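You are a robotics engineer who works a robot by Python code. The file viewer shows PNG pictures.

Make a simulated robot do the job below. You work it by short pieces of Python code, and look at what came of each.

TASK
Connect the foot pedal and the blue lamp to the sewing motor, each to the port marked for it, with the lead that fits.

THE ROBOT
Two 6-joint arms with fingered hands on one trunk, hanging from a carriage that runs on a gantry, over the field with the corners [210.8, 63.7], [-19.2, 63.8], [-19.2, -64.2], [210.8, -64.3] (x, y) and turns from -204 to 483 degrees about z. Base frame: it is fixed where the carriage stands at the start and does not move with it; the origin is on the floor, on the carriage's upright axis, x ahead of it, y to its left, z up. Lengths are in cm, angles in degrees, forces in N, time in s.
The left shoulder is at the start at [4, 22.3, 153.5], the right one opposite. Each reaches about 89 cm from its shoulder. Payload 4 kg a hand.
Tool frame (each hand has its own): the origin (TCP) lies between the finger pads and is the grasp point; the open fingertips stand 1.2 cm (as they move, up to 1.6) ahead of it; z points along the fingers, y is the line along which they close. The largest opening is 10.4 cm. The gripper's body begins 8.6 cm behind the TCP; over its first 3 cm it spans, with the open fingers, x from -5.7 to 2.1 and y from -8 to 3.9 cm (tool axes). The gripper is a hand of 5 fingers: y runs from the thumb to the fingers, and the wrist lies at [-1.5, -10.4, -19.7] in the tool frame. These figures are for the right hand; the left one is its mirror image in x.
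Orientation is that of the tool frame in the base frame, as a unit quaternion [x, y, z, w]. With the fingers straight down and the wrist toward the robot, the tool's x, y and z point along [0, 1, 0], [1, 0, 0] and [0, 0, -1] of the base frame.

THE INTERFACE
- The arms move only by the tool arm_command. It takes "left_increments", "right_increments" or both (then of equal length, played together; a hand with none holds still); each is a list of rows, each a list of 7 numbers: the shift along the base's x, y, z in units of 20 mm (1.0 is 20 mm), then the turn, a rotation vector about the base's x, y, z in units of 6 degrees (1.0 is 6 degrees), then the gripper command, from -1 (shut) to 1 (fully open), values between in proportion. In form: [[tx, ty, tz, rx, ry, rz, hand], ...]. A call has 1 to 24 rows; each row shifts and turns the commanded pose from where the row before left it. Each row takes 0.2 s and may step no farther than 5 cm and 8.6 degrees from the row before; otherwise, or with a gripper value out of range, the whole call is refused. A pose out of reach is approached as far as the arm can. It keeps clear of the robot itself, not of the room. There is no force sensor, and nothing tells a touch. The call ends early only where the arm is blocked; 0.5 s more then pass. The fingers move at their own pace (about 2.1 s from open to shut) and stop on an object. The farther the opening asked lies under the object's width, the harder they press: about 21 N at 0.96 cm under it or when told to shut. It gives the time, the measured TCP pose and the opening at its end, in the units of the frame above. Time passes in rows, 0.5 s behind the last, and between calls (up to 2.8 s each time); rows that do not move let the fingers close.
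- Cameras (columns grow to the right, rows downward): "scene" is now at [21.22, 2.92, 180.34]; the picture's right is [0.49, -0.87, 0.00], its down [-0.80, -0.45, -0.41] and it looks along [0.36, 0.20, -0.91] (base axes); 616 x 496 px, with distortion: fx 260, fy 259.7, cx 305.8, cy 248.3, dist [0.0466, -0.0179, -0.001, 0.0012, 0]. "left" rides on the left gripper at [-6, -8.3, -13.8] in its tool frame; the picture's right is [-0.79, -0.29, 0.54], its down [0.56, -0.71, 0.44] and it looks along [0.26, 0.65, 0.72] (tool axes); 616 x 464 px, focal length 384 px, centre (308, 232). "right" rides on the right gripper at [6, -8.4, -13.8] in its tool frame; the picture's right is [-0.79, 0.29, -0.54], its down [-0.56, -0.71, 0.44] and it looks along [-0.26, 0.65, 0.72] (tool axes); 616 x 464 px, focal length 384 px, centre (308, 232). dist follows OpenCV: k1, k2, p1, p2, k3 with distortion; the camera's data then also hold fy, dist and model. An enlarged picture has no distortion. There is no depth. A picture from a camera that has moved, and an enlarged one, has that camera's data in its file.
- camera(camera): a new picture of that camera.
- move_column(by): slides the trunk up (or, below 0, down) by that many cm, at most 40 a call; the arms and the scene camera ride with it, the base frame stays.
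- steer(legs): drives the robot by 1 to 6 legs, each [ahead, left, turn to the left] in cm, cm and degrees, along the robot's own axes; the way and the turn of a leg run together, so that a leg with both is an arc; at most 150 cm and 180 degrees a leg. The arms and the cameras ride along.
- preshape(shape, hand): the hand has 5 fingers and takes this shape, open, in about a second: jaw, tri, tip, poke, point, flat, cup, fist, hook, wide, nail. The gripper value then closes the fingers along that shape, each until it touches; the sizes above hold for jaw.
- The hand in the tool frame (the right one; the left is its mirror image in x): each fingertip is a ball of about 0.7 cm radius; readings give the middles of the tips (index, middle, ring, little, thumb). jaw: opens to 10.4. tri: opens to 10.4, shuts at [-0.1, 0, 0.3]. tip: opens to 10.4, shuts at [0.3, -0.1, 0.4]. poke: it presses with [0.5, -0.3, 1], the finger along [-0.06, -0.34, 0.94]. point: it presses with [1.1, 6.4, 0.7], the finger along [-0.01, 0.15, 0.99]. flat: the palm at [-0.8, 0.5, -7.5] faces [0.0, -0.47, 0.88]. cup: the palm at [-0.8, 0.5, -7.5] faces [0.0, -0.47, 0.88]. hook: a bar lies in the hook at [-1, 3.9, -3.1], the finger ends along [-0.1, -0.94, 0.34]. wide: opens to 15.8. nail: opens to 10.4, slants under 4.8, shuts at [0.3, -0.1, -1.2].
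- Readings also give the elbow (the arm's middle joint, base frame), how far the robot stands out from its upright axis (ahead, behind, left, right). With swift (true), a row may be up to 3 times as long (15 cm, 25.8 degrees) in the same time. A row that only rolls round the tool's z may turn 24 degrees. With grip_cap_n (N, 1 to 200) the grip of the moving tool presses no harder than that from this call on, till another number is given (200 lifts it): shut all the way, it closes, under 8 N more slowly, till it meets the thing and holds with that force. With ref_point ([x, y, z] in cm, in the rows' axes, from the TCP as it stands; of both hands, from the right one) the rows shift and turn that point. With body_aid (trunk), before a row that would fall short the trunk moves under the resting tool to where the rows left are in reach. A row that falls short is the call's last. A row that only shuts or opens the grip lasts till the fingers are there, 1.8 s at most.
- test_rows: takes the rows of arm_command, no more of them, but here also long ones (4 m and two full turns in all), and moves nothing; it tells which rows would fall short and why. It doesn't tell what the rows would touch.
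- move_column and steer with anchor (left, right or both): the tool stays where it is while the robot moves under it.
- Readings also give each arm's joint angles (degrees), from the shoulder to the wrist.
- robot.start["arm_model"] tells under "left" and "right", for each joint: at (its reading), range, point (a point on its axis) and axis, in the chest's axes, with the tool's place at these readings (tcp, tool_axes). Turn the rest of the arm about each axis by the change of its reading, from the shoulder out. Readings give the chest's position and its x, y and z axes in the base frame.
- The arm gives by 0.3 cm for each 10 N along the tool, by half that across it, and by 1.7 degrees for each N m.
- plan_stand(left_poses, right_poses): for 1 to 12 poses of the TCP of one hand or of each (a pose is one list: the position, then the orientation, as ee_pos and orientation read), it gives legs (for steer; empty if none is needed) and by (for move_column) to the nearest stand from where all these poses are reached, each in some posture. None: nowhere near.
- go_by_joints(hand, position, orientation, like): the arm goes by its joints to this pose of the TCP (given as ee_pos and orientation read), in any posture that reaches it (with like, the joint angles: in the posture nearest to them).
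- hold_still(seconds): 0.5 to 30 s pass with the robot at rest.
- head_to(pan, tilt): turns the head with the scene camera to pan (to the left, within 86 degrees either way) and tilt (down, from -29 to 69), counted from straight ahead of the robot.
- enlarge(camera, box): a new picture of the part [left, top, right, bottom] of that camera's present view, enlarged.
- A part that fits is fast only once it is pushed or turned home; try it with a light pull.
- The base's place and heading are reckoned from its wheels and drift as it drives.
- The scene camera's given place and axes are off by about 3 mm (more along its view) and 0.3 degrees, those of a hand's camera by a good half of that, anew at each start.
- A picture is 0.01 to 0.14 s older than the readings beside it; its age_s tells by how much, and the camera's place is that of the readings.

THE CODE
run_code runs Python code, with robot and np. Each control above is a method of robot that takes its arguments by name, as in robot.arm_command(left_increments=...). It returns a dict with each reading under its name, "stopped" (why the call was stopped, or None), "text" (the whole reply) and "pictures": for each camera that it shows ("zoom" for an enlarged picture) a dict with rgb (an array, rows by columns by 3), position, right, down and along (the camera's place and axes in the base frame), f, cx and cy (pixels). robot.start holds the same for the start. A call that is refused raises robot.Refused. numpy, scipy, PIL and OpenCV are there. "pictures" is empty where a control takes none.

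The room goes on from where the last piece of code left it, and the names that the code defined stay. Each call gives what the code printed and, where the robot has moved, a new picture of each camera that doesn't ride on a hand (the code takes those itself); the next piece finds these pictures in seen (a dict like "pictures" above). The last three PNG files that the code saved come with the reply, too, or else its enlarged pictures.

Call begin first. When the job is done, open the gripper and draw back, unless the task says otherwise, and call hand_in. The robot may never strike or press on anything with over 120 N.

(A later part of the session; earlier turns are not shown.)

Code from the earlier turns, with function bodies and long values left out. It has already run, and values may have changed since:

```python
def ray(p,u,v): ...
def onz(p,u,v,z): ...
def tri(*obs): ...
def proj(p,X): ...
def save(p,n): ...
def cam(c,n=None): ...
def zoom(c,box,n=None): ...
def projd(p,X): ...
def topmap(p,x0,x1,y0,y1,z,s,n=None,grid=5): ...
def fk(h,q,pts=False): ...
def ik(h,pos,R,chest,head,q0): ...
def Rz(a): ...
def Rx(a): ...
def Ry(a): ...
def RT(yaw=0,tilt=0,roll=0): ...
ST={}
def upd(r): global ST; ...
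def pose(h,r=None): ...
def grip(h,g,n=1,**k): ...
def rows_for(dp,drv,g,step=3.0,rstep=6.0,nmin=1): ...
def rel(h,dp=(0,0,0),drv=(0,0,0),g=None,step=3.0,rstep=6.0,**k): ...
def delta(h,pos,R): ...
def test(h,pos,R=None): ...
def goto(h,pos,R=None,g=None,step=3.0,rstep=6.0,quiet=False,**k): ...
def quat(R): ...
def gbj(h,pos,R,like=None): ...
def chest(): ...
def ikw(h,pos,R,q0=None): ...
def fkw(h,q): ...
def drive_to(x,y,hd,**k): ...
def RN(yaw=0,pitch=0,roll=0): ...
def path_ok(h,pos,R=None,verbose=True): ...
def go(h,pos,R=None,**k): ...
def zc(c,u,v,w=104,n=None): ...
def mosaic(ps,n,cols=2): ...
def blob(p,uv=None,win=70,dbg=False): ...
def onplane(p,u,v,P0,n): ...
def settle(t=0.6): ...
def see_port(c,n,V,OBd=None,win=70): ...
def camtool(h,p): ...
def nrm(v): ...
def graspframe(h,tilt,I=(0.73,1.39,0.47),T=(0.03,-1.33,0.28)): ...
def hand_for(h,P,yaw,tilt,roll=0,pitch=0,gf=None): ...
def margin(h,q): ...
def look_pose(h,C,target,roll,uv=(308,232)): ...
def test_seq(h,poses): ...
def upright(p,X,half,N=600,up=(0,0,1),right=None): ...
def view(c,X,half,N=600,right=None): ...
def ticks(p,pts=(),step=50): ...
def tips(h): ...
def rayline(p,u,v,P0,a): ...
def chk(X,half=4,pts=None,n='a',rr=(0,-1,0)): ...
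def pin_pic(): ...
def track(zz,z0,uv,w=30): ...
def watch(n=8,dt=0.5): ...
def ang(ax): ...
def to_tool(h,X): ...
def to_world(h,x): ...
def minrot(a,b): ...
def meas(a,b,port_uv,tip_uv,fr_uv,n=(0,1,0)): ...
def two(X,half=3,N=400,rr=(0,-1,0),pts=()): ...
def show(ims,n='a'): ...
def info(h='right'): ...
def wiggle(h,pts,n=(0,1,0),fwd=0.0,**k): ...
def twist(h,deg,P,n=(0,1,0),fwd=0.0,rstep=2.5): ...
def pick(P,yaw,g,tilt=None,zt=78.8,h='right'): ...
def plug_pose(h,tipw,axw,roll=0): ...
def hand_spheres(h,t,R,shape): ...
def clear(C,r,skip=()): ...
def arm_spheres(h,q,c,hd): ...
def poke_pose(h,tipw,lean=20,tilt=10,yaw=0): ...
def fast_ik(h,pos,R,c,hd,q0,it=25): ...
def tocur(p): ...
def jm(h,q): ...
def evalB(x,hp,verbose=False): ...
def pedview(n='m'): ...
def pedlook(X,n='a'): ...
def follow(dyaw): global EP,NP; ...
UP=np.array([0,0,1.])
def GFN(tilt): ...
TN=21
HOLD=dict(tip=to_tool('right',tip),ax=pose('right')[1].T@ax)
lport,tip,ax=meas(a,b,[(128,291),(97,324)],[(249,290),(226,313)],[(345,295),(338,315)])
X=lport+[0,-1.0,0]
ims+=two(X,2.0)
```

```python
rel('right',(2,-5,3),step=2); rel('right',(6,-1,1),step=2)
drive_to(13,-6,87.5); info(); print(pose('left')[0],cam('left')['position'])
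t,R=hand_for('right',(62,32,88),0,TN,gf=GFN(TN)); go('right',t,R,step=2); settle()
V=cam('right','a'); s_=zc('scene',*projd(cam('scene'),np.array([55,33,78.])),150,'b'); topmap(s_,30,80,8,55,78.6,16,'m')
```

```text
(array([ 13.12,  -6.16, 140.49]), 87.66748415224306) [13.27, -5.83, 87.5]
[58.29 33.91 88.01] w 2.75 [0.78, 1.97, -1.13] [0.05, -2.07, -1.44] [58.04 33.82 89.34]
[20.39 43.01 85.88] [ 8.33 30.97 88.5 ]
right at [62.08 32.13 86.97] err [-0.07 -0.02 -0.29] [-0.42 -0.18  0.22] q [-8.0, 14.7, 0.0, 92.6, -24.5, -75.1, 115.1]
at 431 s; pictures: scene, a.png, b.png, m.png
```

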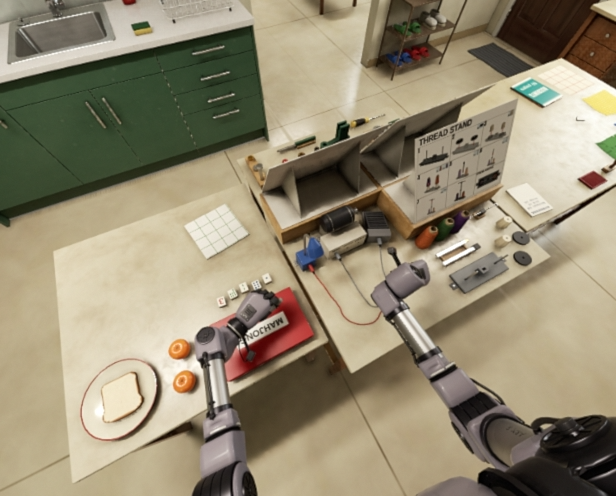

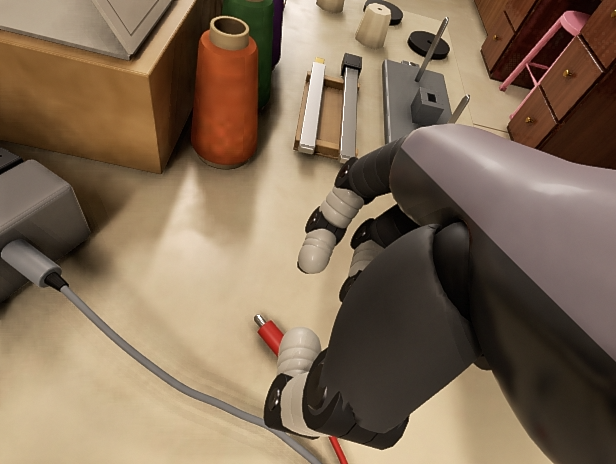

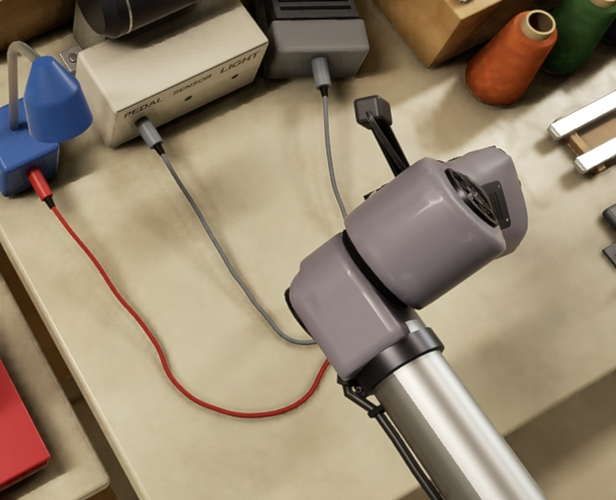

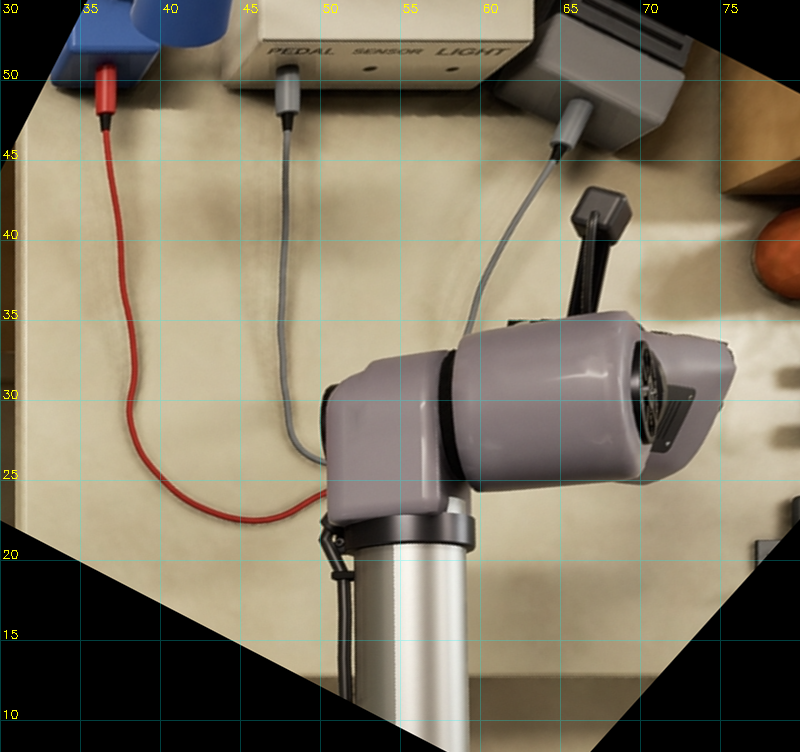

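```python
print(onz(V,256,315,78.6),onz(V,265,327,78.6))
t,R=hand_for('right',(66,27,87),-25,TN,gf=GFN(TN)); go('right',t,R,step=2); settle()
V=cam('right','a'); topmap(V,50,72,20,42,78.6,35,'m',grid=2)
```

```text
[65.26 33.86 78.6 ] [64.55 33.14 78.6 ]
right at [66.02 27.01 85.54] err [0.03 0.08 0.14] [ 0.23  0.02 -0.22] q [-6.8, 17.4, 0.0, 87.7, -22.0, -87.6, 135.1]
at 433 s; pictures: scene, a.png, m.png
```

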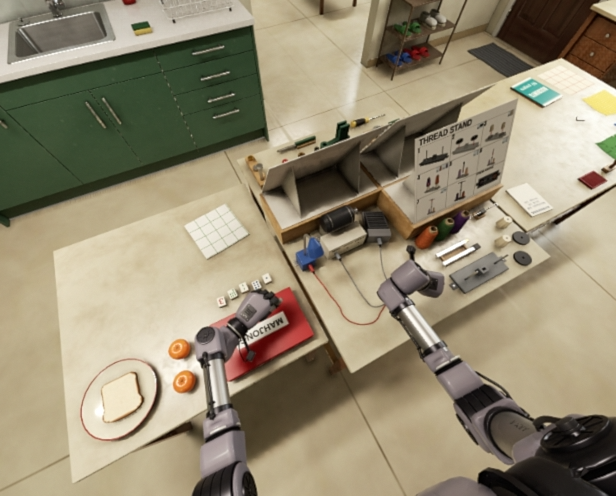

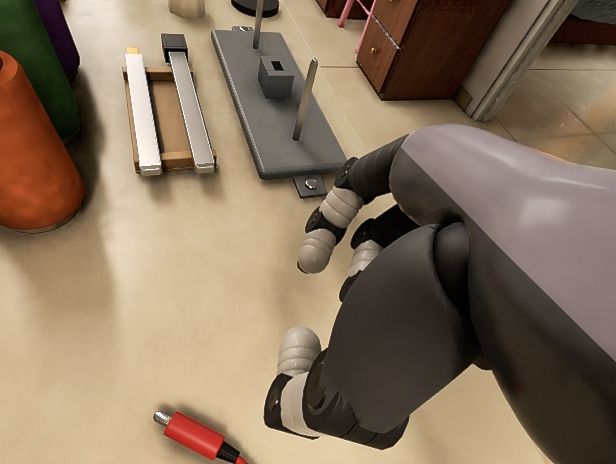

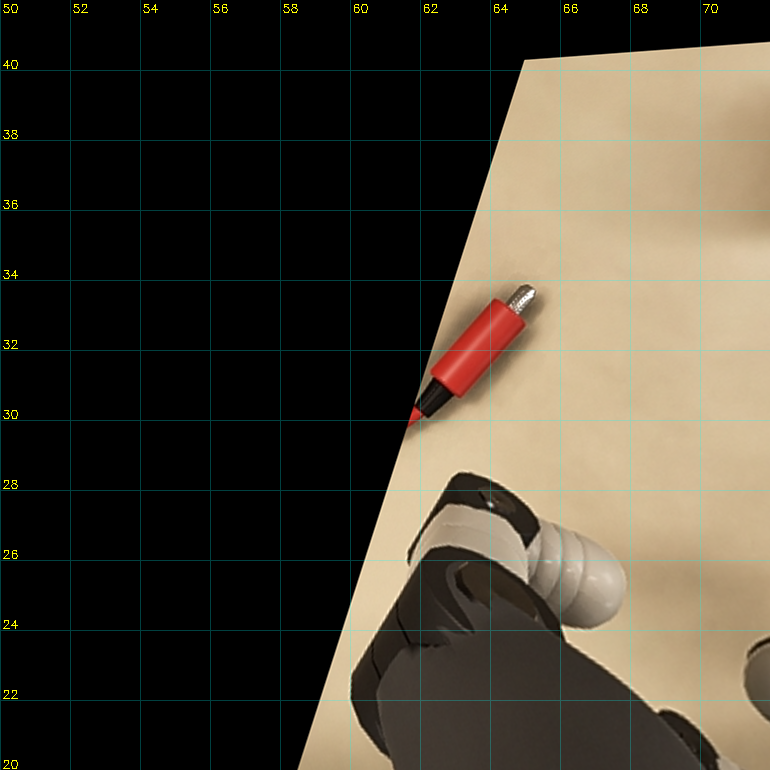

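```python
fr=np.array([64.55,33.1,78.6]); ax=nrm([1.8,2.1,0]); yaw=ang(ax)[0]; P=fr-ax*1.8
grip('right',-0.58,2)
t,R=hand_for('right',np.r_[P[:2],84],yaw,TN,gf=GFN(TN)); go('right',t,R,step=2,rstep=4)
t,R=hand_for('right',np.r_[P[:2],80.6],yaw,TN,gf=GFN(TN)); go('right',t,R,step=1); settle(); info()
a,b=chk(P+UP*0.8,4,rr=-ax,pts=[*tips('right')[[0,4]],P,fr])
```

```text
right at [63.48 31.79 82.79] err [-0.03  0.02 -0.11] [ 0.2  -0.08  0.22] q [8.9, 10.1, 0.0, 67.0, -26.8, -91.6, 147.6]
right at [63.59 31.77 79.07] err [-0.14  0.04  0.21] [ 0.23 -0.05 -0.03] q [11.0, 9.3, 0.0, 57.3, -27.7, -84.7, 151.1]
[63.57 31.72 79.07] w 2.13 [0.7, 1.7, -1.23] [0.06, -1.91, -1.31] [63.46 31.71 80.4 ]
at 437 s; pictures: scene, a.png
```

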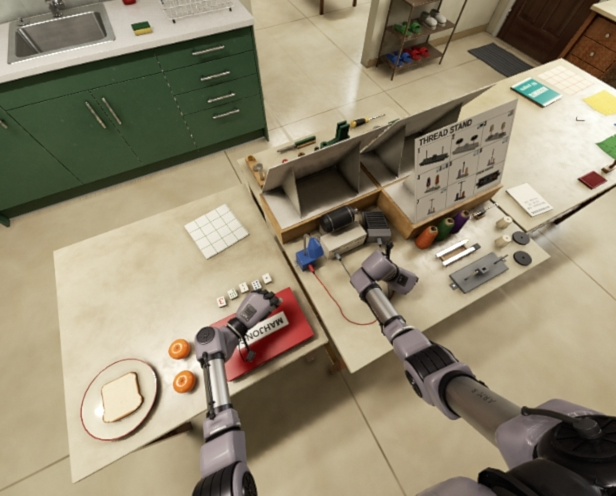

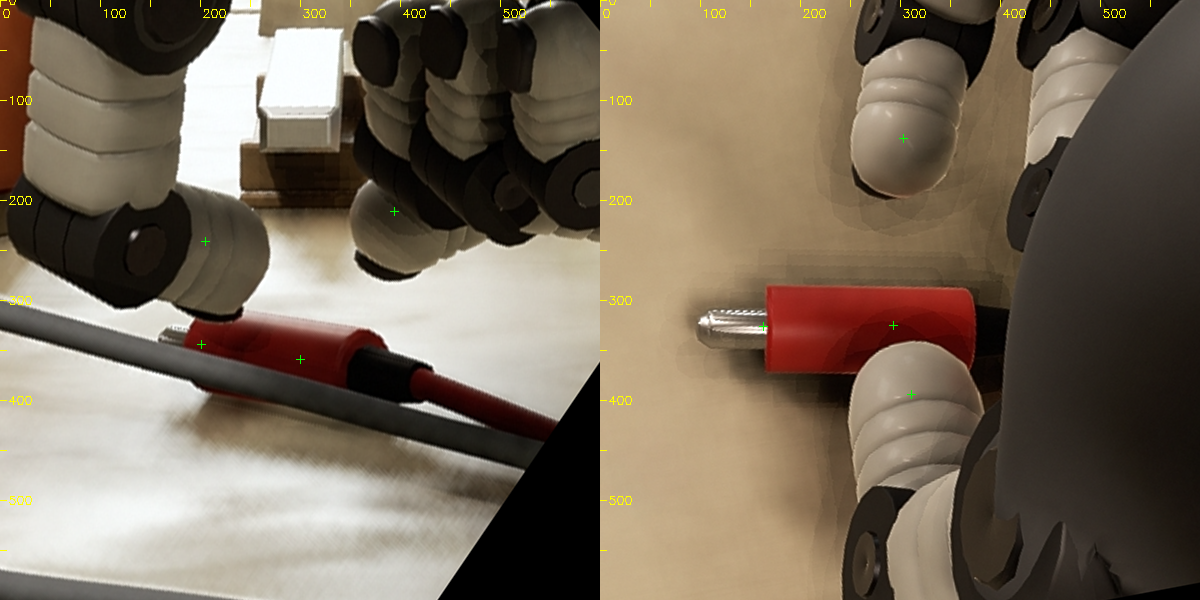

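```python
M=tips('right')[[0,4]].mean(0); P2=P-ax*0.05
rel('right',np.r_[(P2-M)[:2],78.65-M[2]],step=0.4); settle(0.5); info(); print(ST['chest axes'][2],tips('right')[[0,4]])
X=P+UP*0.5+ax*0.3; ims=two(X,3.5,450,rr=-ax)
grip('right',-1,3,grip_cap_n=6); settle(0.5); info(); ims+=two(X,3.5,450,rr=-ax)
rel('right',(0,0,1.1),step=0.4); settle(1.0); info(); ims+=two(X+UP*0.6,3.5,450,rr=-ax); show(ims)
```

```text
[63.48 31.88 77.46] w 2.23 [0.7, 1.7, -1.23] [-0.06, -1.83, -1.27] [63.36 31.8  78.74]
[-0.0001, -0.0002, 1.0] [[64.73 30.62 78.79]
 [61.99 32.98 78.7 ]]
[63.41 31.92 77.48] w 0.77 [0.7, 0.81, -1.22] [0.08, -1.36, -1.33] [63.21 32.04 78.82]
[63.41 31.75 78.45] w 0.7 [0.7, 0.81, -1.22] [0.01, -1.33, -1.26] [63.2  31.85 79.74]
at 443 s; pictures: scene, a.png
```

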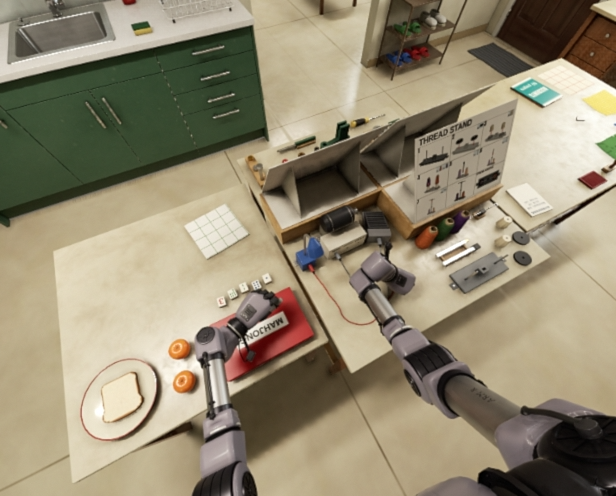

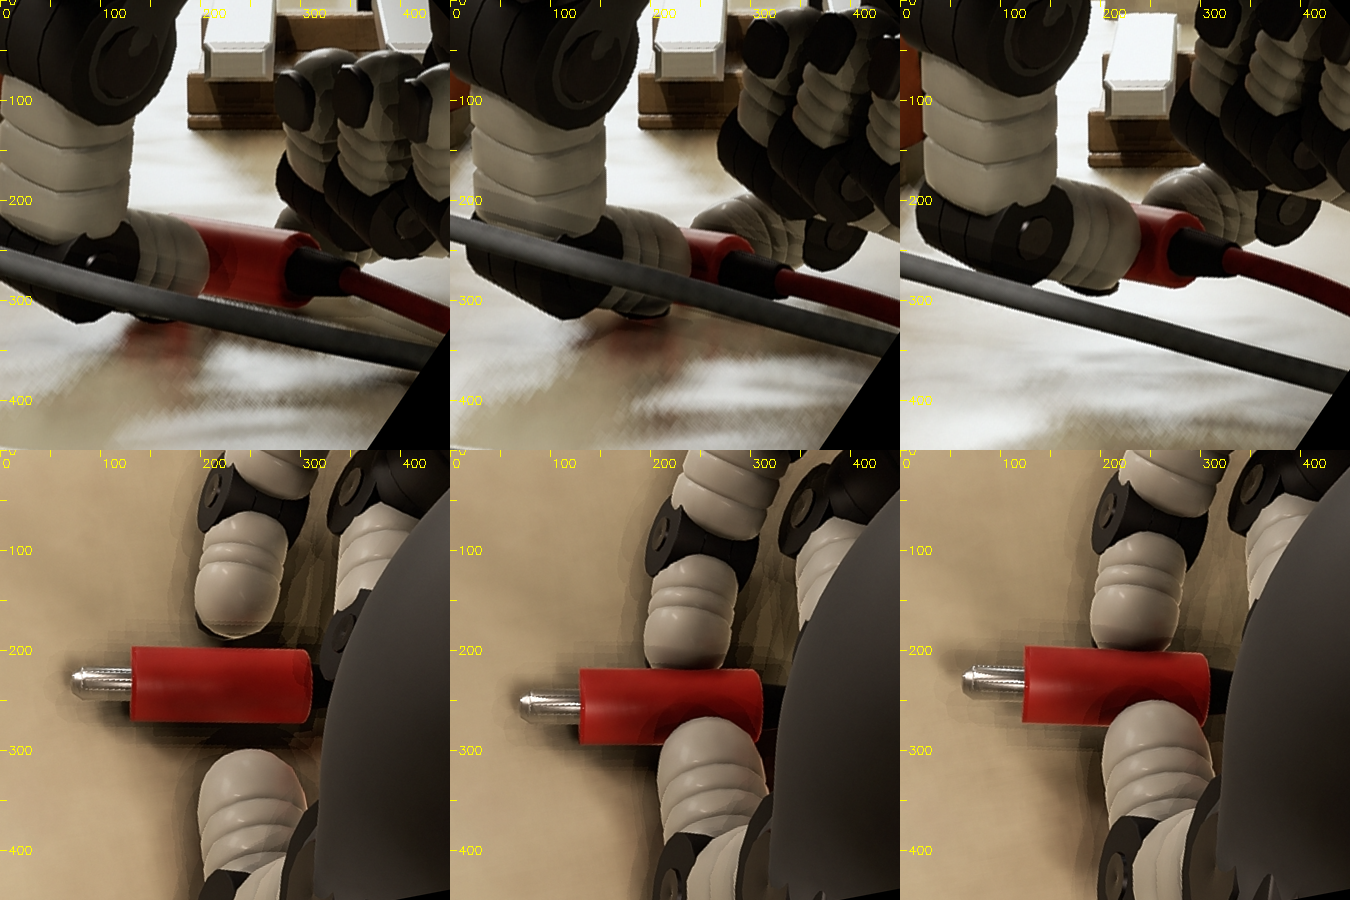

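```python
grip('right',-1,3,grip_cap_n=14); grip('right',-1,3,grip_cap_n=200); settle(1.5); info()
rel('right',(0,0,6),step=1)
mport=np.array([57.3,49.8,81.5])
seq=[plug_pose('right',mport+[0.5,-10,6],(0,1,0),0),plug_pose('right',mport+[0,-4.5,4],(0,1,0),0)]
# orientation: rebuild from the grasp frame, with a small roll to lift the index side
t0_,R0_=hand_for('right',(0,0,0),-2,TN,-6,gf=GFN(TN))
seq=[(X_-R0_@HOLD['tip'],R0_) for X_ in (mport+[0.5,-10,6],mport+[0,-4.5,4],mport+[0,-4,0],mport+[0,2.2,0])]
tx=test_seq('right',seq); print(tx[:200]); print([ikw('right',*p)[0] for p in seq])
if 'fall short' not in tx:
    go('right',*seq[0],step=1.2,rstep=3); go('right',*seq[1],step=1); go('right',*seq[2],step=0.8); settle(); info()
    go('left',pose('left')[0]+[-1,3,0]); settle()
    a,b=chk(mport+[0,-3.3,0],5,pts=[])
```

```text
[63.41 31.75 78.45] w 0.5 [0.7, 0.81, -1.22] [0.01, -1.16, -1.25] [63.25 31.79 79.74]
every row is in reach
right fingertips at the last pose, as now bent (base frame): [[58.3, 49.6, 82.1], [56.3, 46.7, 85.7], [55.6, 44.9, 85.6], [55.0, 43.3, 85.6], [56.3, 49.4, 81.8]]
[array([  1.97,   4.53,   0.  ,  80.67, -41.23, -74.66, 117.14]), array([ 12.09,   3.08,   0.  ,  64.34, -44.1 , -69.94, 121.4 ]), array([ 15.19,   2.99,   0.  ,  52.01, -47.1 , -63.4 , 128.52]), array([ 30.48,   2.69,   0.  ,  27.52, -51.78, -57.21, 136.39])]
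right at [58.04 37.45 86.81] err [-0.02 -0.07  0.  ] [-0.38  0.09  0.06] q [1.7, 4.5, 0.0, 80.7, -41.3, -74.3, 117.7]
right at [57.6  42.85 84.7 ] err [-0.08  0.03  0.11] [ 0.08 -0.17  0.28] q [11.9, 3.2, 0.0, 64.4, -43.8, -70.0, 121.4]
right at [57.34 43.37 80.86] err [ 0.18  0.01 -0.05] [ 0.19 -0.15 -0.29] q [14.9, 2.9, 0.0, 52.6, -46.9, -63.4, 128.0]
[57.33 43.35 80.86] w 0.57 [0.7, 0.81, -1.22] [-0.02, -1.17, -1.41] [57.04 43.24 82.19]
left at [19.3  46.15 85.76] err [ 0.12 -0.17  0.12] [0. 0. 0.] q [15.3, -7.3, 0.0, 60.9, 82.6, -59.4, -110.2]
at 456 s; pictures: scene, a.png
```

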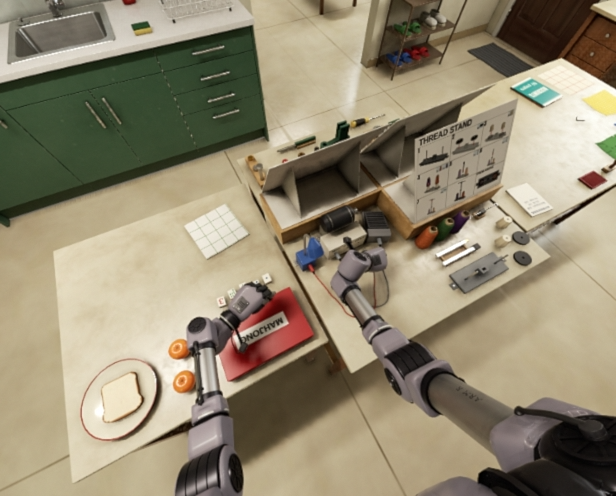

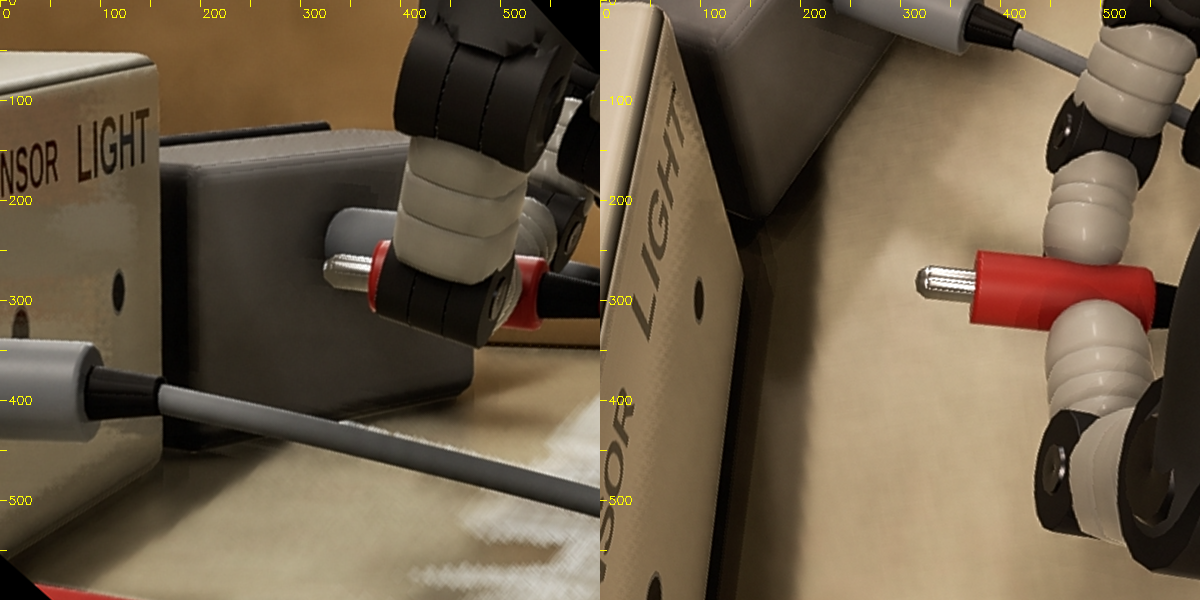

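```python
mport,tip,ax=meas(a,b,[(119,292),(99,301)],[(326,271),(316,281)],[(543,294),(553,305)])
HOLD=dict(tip=to_tool('right',tip),ax=pose('right')[1].T@ax)
go('right',*plug_pose('right',mport+[0,-3.2,0],(0,1,0)),step=0.5,rstep=1)
go('right',*plug_pose('right',mport+[0,-1.4,0],(0,1,0)),step=0.5,rstep=1); settle(1.0); info()
V=cam('right','b')
a,b=chk(mport+[0,-2.6,0],3.4,pts=[])
```

```text
port [57.28 49.76 81.54] tip [57.39 46.15 81.98] res 0.11 0.08 0.02 len 3.8 | to go: right -0.112 ahead 3.604 up -0.436 yaw,pitch [-5.2  3.2]
right at [57.76 43.82 80.64] err [-0.27 -0.12 -0.06] [-0.37  0.1  -0.06] q [15.3, 3.7, 0.0, 52.0, -45.7, -61.3, 121.6]
right at [57.51 45.51 80.53] err [-0.02 -0.01  0.05] [-0.37 -0.   -0.06] q [18.7, 3.3, 0.0, 47.0, -46.8, -60.3, 123.0]
[57.5  45.55 80.53] w 0.5 [0.7, 0.73, -1.04] [0.13, -1.23, -1.4] [57.16 45.59 81.8 ]
at 460 s; pictures: scene, b.png, a.png
```

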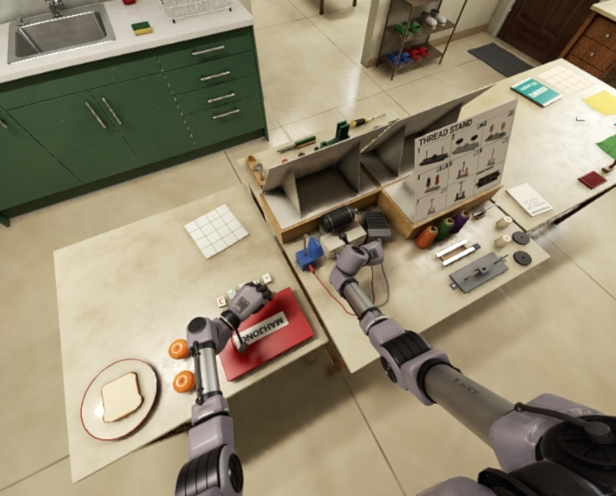

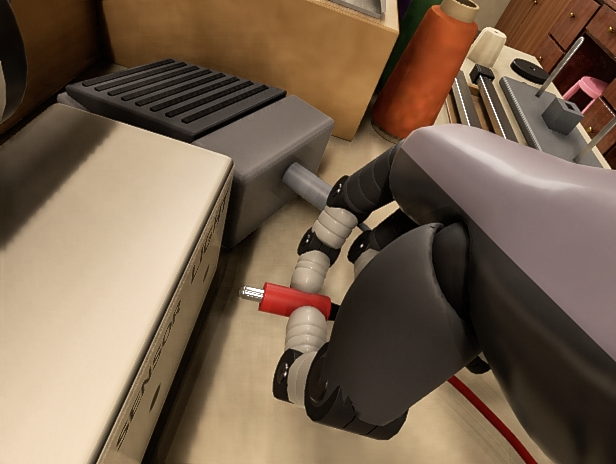

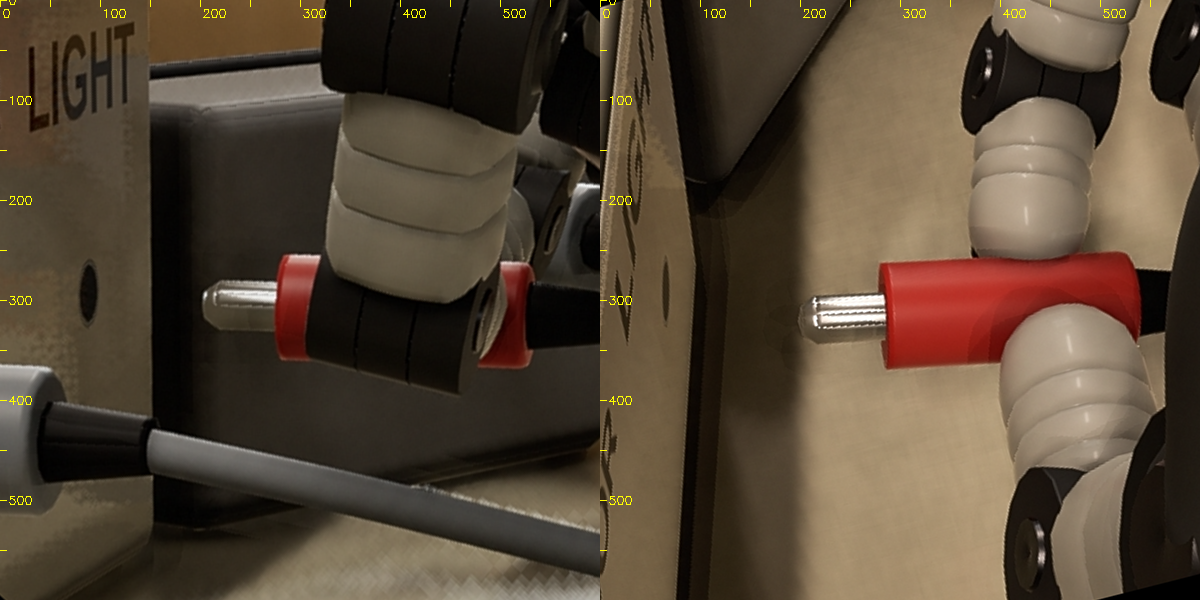

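```python
mport,tip,ax=meas(a,b,[(89,293),(66,290)],[(203,305),(199,321)],[(531,315),(537,303)])
HOLD=dict(tip=to_tool('right',tip),ax=pose('right')[1].T@ax)
go('right',*plug_pose('right',mport+[0,-0.65,0],(0,1,0)),step=0.3,rstep=1); settle(1.5); info()
a,b=chk(mport+[0,-2.0,0],2.8,pts=[])
```

```text
port [57.46 49.76 81.5 ] tip [57.06 48.27 81.47] res 0.04 0.03 0.03 len 3.82 | to go: right 0.399 ahead 1.493 up 0.036 yaw,pitch [ 3.2 -0.1]
right at [57.78 46.42 80.66] err [-0.03 -0.05 -0.1 ] [0.61 0.07 0.08] q [22.6, 3.0, 0.0, 41.2, -47.6, -61.6, 126.5]
[57.78 46.41 80.67] w 0.47 [0.7, 0.73, -1.04] [0.13, -1.23, -1.4] [57.44 46.48 81.94]
at 462 s; pictures: scene, a.png
```

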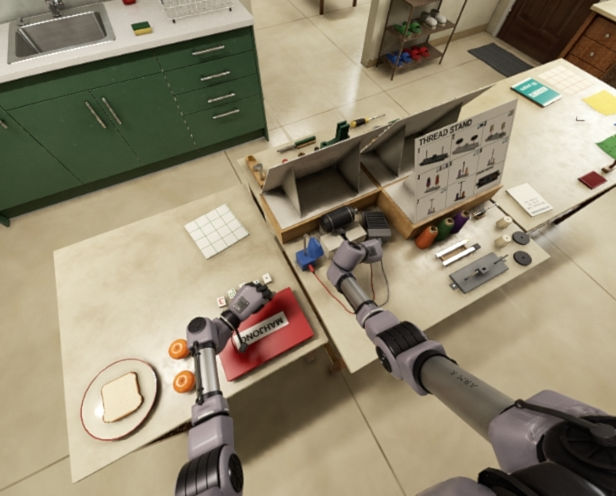

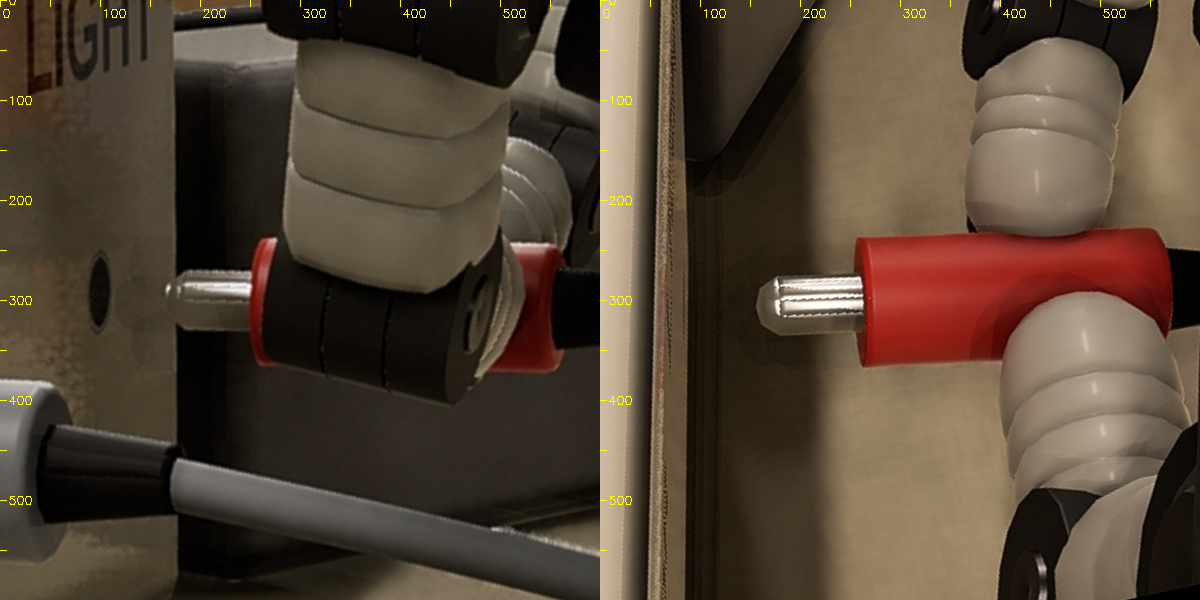

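```python
rel('right',(0,-0.65,0),(0,0,-0.8),step=0.3,ref_point=[float(v) for v in to_world('right',HOLD['tip'])-pose('right')[0]]); settle(1.0); info()
a,b=chk(mport+[0,-2.4,0],3.0,pts=[])
```

```text
[57.69 45.58 80.67] w 0.52 [0.67, 0.73, -1.2] [0.04, -1.2, -1.41] [57.35 45.57 82.  ]
at 464 s; pictures: scene, a.png
```

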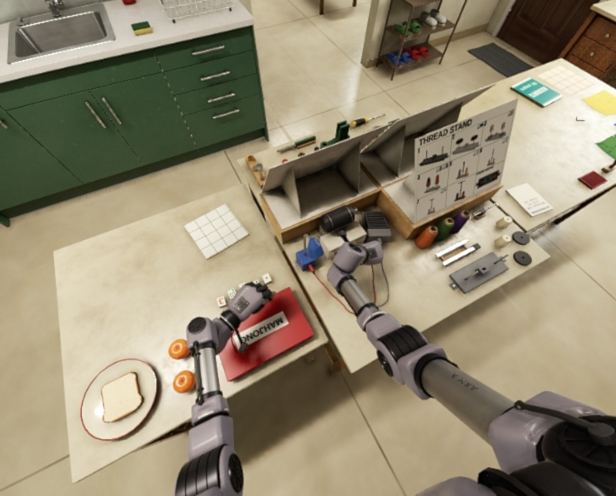

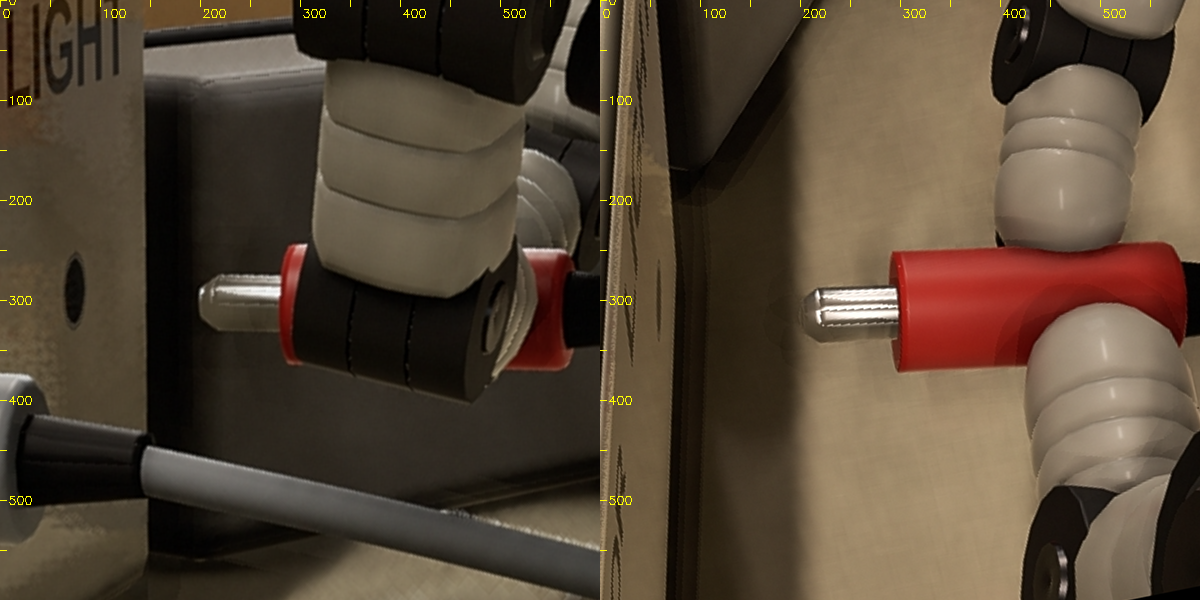

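```python
mport,tip,ax=meas(a,b,[(74,291),(59,296)],[(200,302),(201,315)],[(572,310),(584,301)])
HOLD=dict(tip=to_tool('right',tip),ax=pose('right')[1].T@ax)
go('right',*plug_pose('right',mport+[0,-1.45,0],(0,1,0)),step=0.2,rstep=1); settle(1.5); info()
a,b=chk(mport+[0,-1.2,0],1.8,pts=[])
```

```text
port [57.5  49.75 81.5 ] tip [57.3  48.36 81.47] res 0.0 0.0 0.05 len 3.83 | to go: right 0.205 ahead 1.393 up 0.035 yaw,pitch [ 1.5 -0.9]
right at [57.75 45.47 80.62] err [0.07 0.06 0.04] [-0.22  0.08  0.26] q [21.4, 2.8, 0.0, 42.8, -47.8, -62.9, 128.7]
[57.79 45.45 80.62] w 0.52 [0.67, 0.73, -1.2] [0.04, -1.2, -1.41] [57.44 45.42 81.95]
at 466 s; pictures: scene, a.png
```

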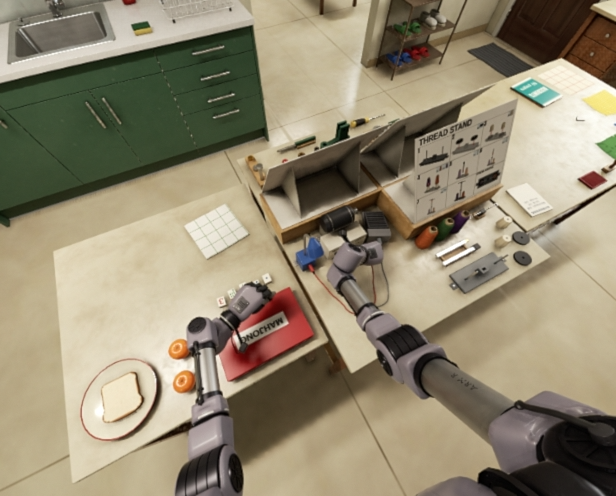

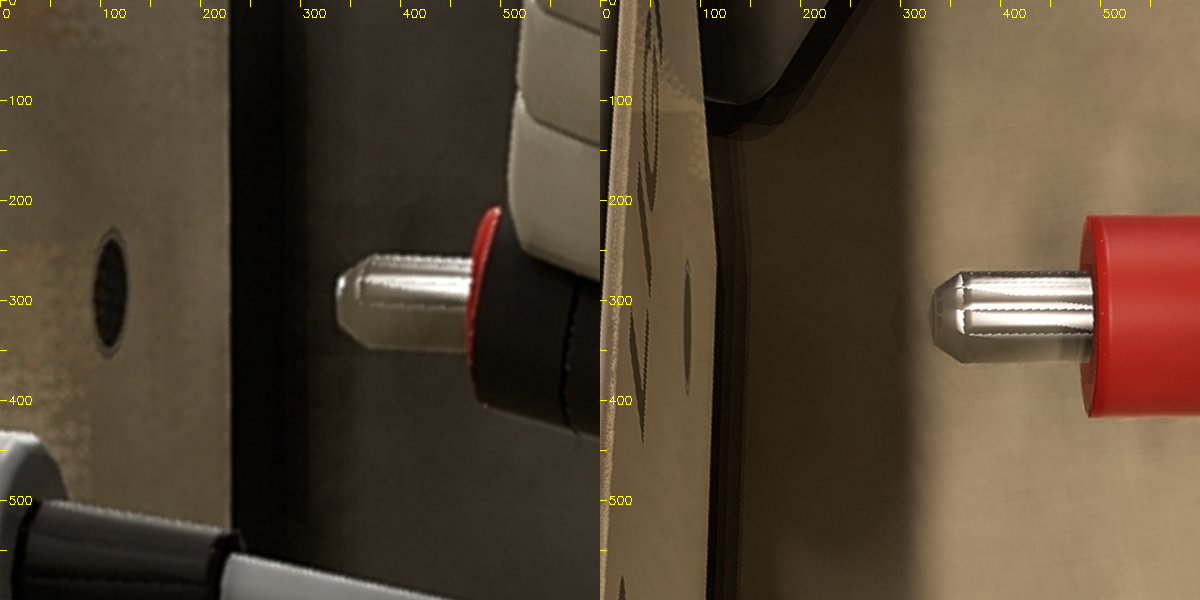

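```python
mport,tip,ax=meas(a,b,[(111,294),(88,326)],[(339,302),(336,318)],[(488,307),(490,316)])
d=mport-tip
rel('right',d-[0,0.2,0],step=0.25); settle(0.7); info(); X=mport+[0,-1.0,0]; ims=two(X,2.0)
for dd,u in [(0.45,0),(0.35,0.05),(0.35,0.1)]:
    rel('right',(0,dd,u),step=0.12); settle(0.5); info(); print(ST['chest axes'][2]); ims+=two(X,2.0)
show(ims)
```

```text
port [57.34 49.75 81.51] tip [57.39 48.3  81.51] res 0.06 0.03 0.03 len 0.92 | to go: right -0.044 ahead 1.448 up -0.002 yaw,pitch [ 0.8 -0.1]
[57.68 46.74 80.54] w 0.52 [0.67, 0.73, -1.2] [0.04, -1.2, -1.41] [57.33 46.71 81.87]
[57.82 47.25 80.48] w 0.5 [0.67, 0.73, -1.2] [0.04, -1.2, -1.41] [57.47 47.22 81.81]
[-0.0001, 0.0003, 1.0]
[57.81 47.28 80.64] w 0.46 [0.67, 0.73, -1.2] [0.04, -1.2, -1.41] [57.46 47.25 81.97]
[0.0, 0.0007, 1.0]
[57.76 47.6  80.63] w 0.46 [0.67, 0.73, -1.2] [-0.15, -1.27, -1.34] [57.37 47.51 81.89]
[-0.0001, 0.0012, 1.0]
at 473 s; pictures: scene, a.png
```

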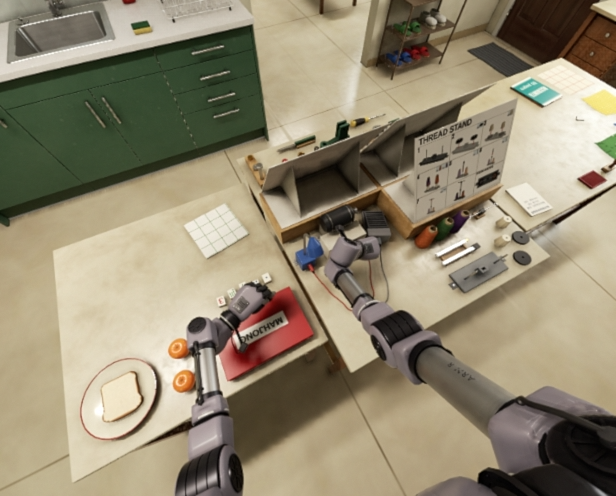

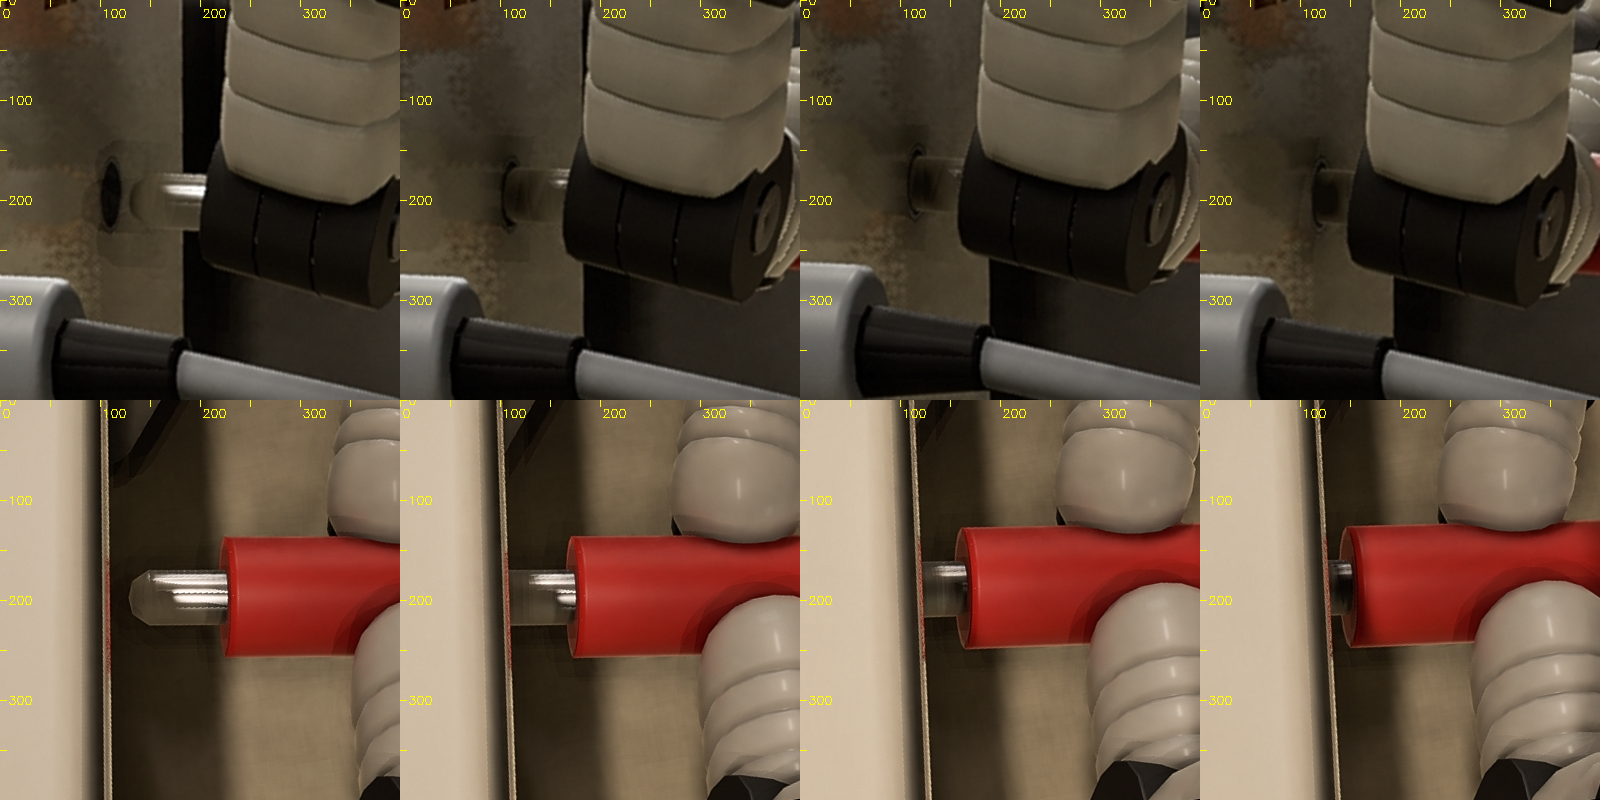

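```python
ims=[]
for dd,u in [(0.3,0.1),(0.25,0.06),(0.2,0.04),(0.2,0.03)]:
    rel('right',(0,dd,u),step=0.1); settle(0.5); info(); print(ST['chest axes'][2],ST['right_joint angles']); ims+=two(X,2.0)
show(ims)
```

```text
[57.83 47.65 80.52] w 0.46 [0.67, 0.73, -1.2] [-0.11, -1.12, -1.39] [57.51 47.56 81.82]
[0.0, 0.0016, 1.0] [27.6, 2.8, 0.0, 32.7, -49.5, -60.4, 131.9]
[57.8  47.8  80.54] w 0.46 [0.67, 0.73, -1.2] [-0.11, -1.12, -1.39] [57.47 47.71 81.84]
[0.0, 0.002, 1.0] [28.0, 2.7, 0.0, 32.1, -49.6, -60.4, 132.0]
[57.78 47.85 80.47] w 0.46 [0.67, 0.73, -1.2] [-0.11, -1.12, -1.39] [57.45 47.76 81.77]
[0.0, 0.0023, 1.0] [28.3, 2.7, 0.0, 31.5, -49.7, -60.3, 132.2]
[57.75 48.15 80.58] w 0.46 [0.67, 0.73, -1.2] [-0.11, -1.12, -1.39] [57.42 48.06 81.88]
[0.0003, 0.002, 1.0] [29.1, 2.7, 0.0, 30.3, -49.9, -59.9, 132.5]
at 479 s; pictures: scene, a.png
```

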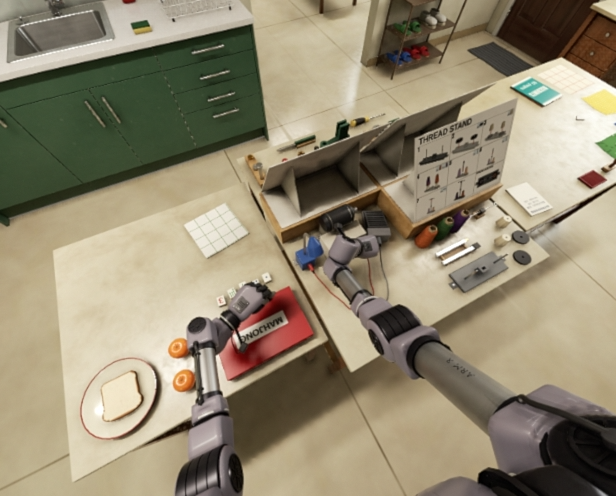

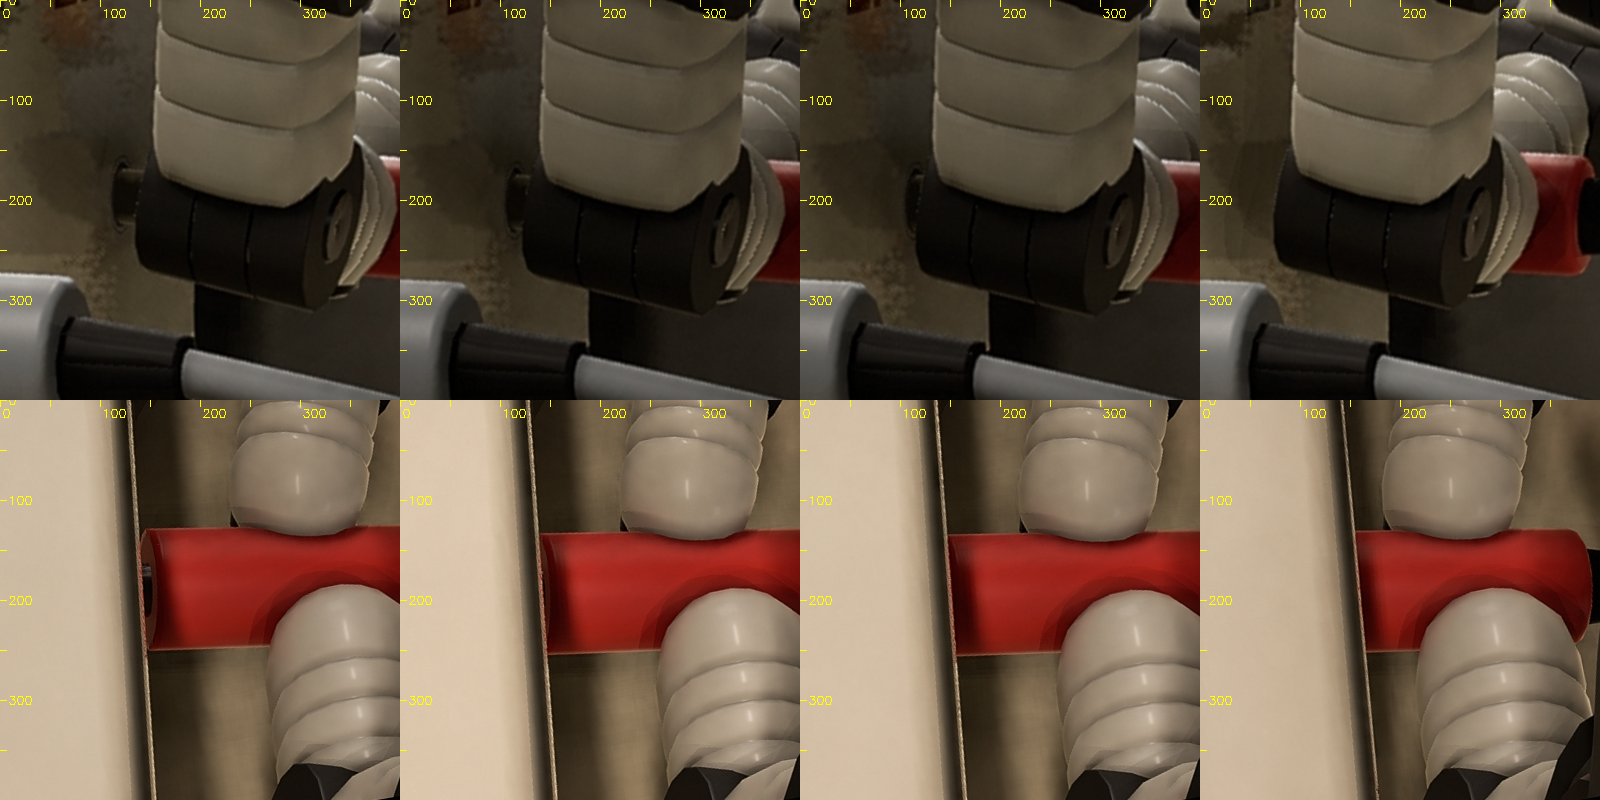

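```python
rel('right',(0,0.15,0.02),step=0.1); settle(0.5); info(); print(ST['chest axes'][2]); ims=two(X,2.2)
rel('right',(0,-1.05,-0.36),step=0.2); settle(0.5); info(); print(ST['chest axes'][2])
rel('right',(0,-0.3,-0.03),step=0.15); settle(0.5); info(); print(ST['chest axes'][2]); ims+=two(X,2.2)
rel('right',(0,0.55,0.08),step=0.15); rel('right',(0,-0.25,-0.05),step=0.15); print(ST['chest axes'][2])
grip('right',-0.58,2); settle(0.5); info()
rel('right',(-0.25,-0.5,2.2),step=0.5); rel('right',(0,-5,2.5),step=1.2); settle(); info(); ims+=two(X,2.2); show(ims)
```

```text
[57.75 48.16 80.57] w 0.47 [0.67, 0.73, -1.2] [0.04, -1.11, -1.39] [57.44 48.14 81.89]
[0.0002, 0.0024, 1.0]
[57.55 48.03 80.51] w 0.41 [0.67, 0.73, -1.2] [0.19, -1.18, -1.3] [57.23 48.09 81.81]
[0.0001, 0.0002, 1.0]
[57.64 47.97 80.66] w 0.41 [0.67, 0.73, -1.2] [0.19, -1.18, -1.3] [57.33 48.03 81.96]
[0.0004, -0.0004, 1.0]
[0.0003, 0.0002, 1.0]
[57.84 47.98 80.55] w 2.18 [0.69, 1.76, -1.15] [0.14, -1.82, -1.38] [57.71 47.97 81.88]
[57.4  42.51 85.34] w 2.18 [0.69, 1.76, -1.15] [0.14, -1.82, -1.38] [57.27 42.5  86.67]
at 490 s; pictures: scene, a.png
```

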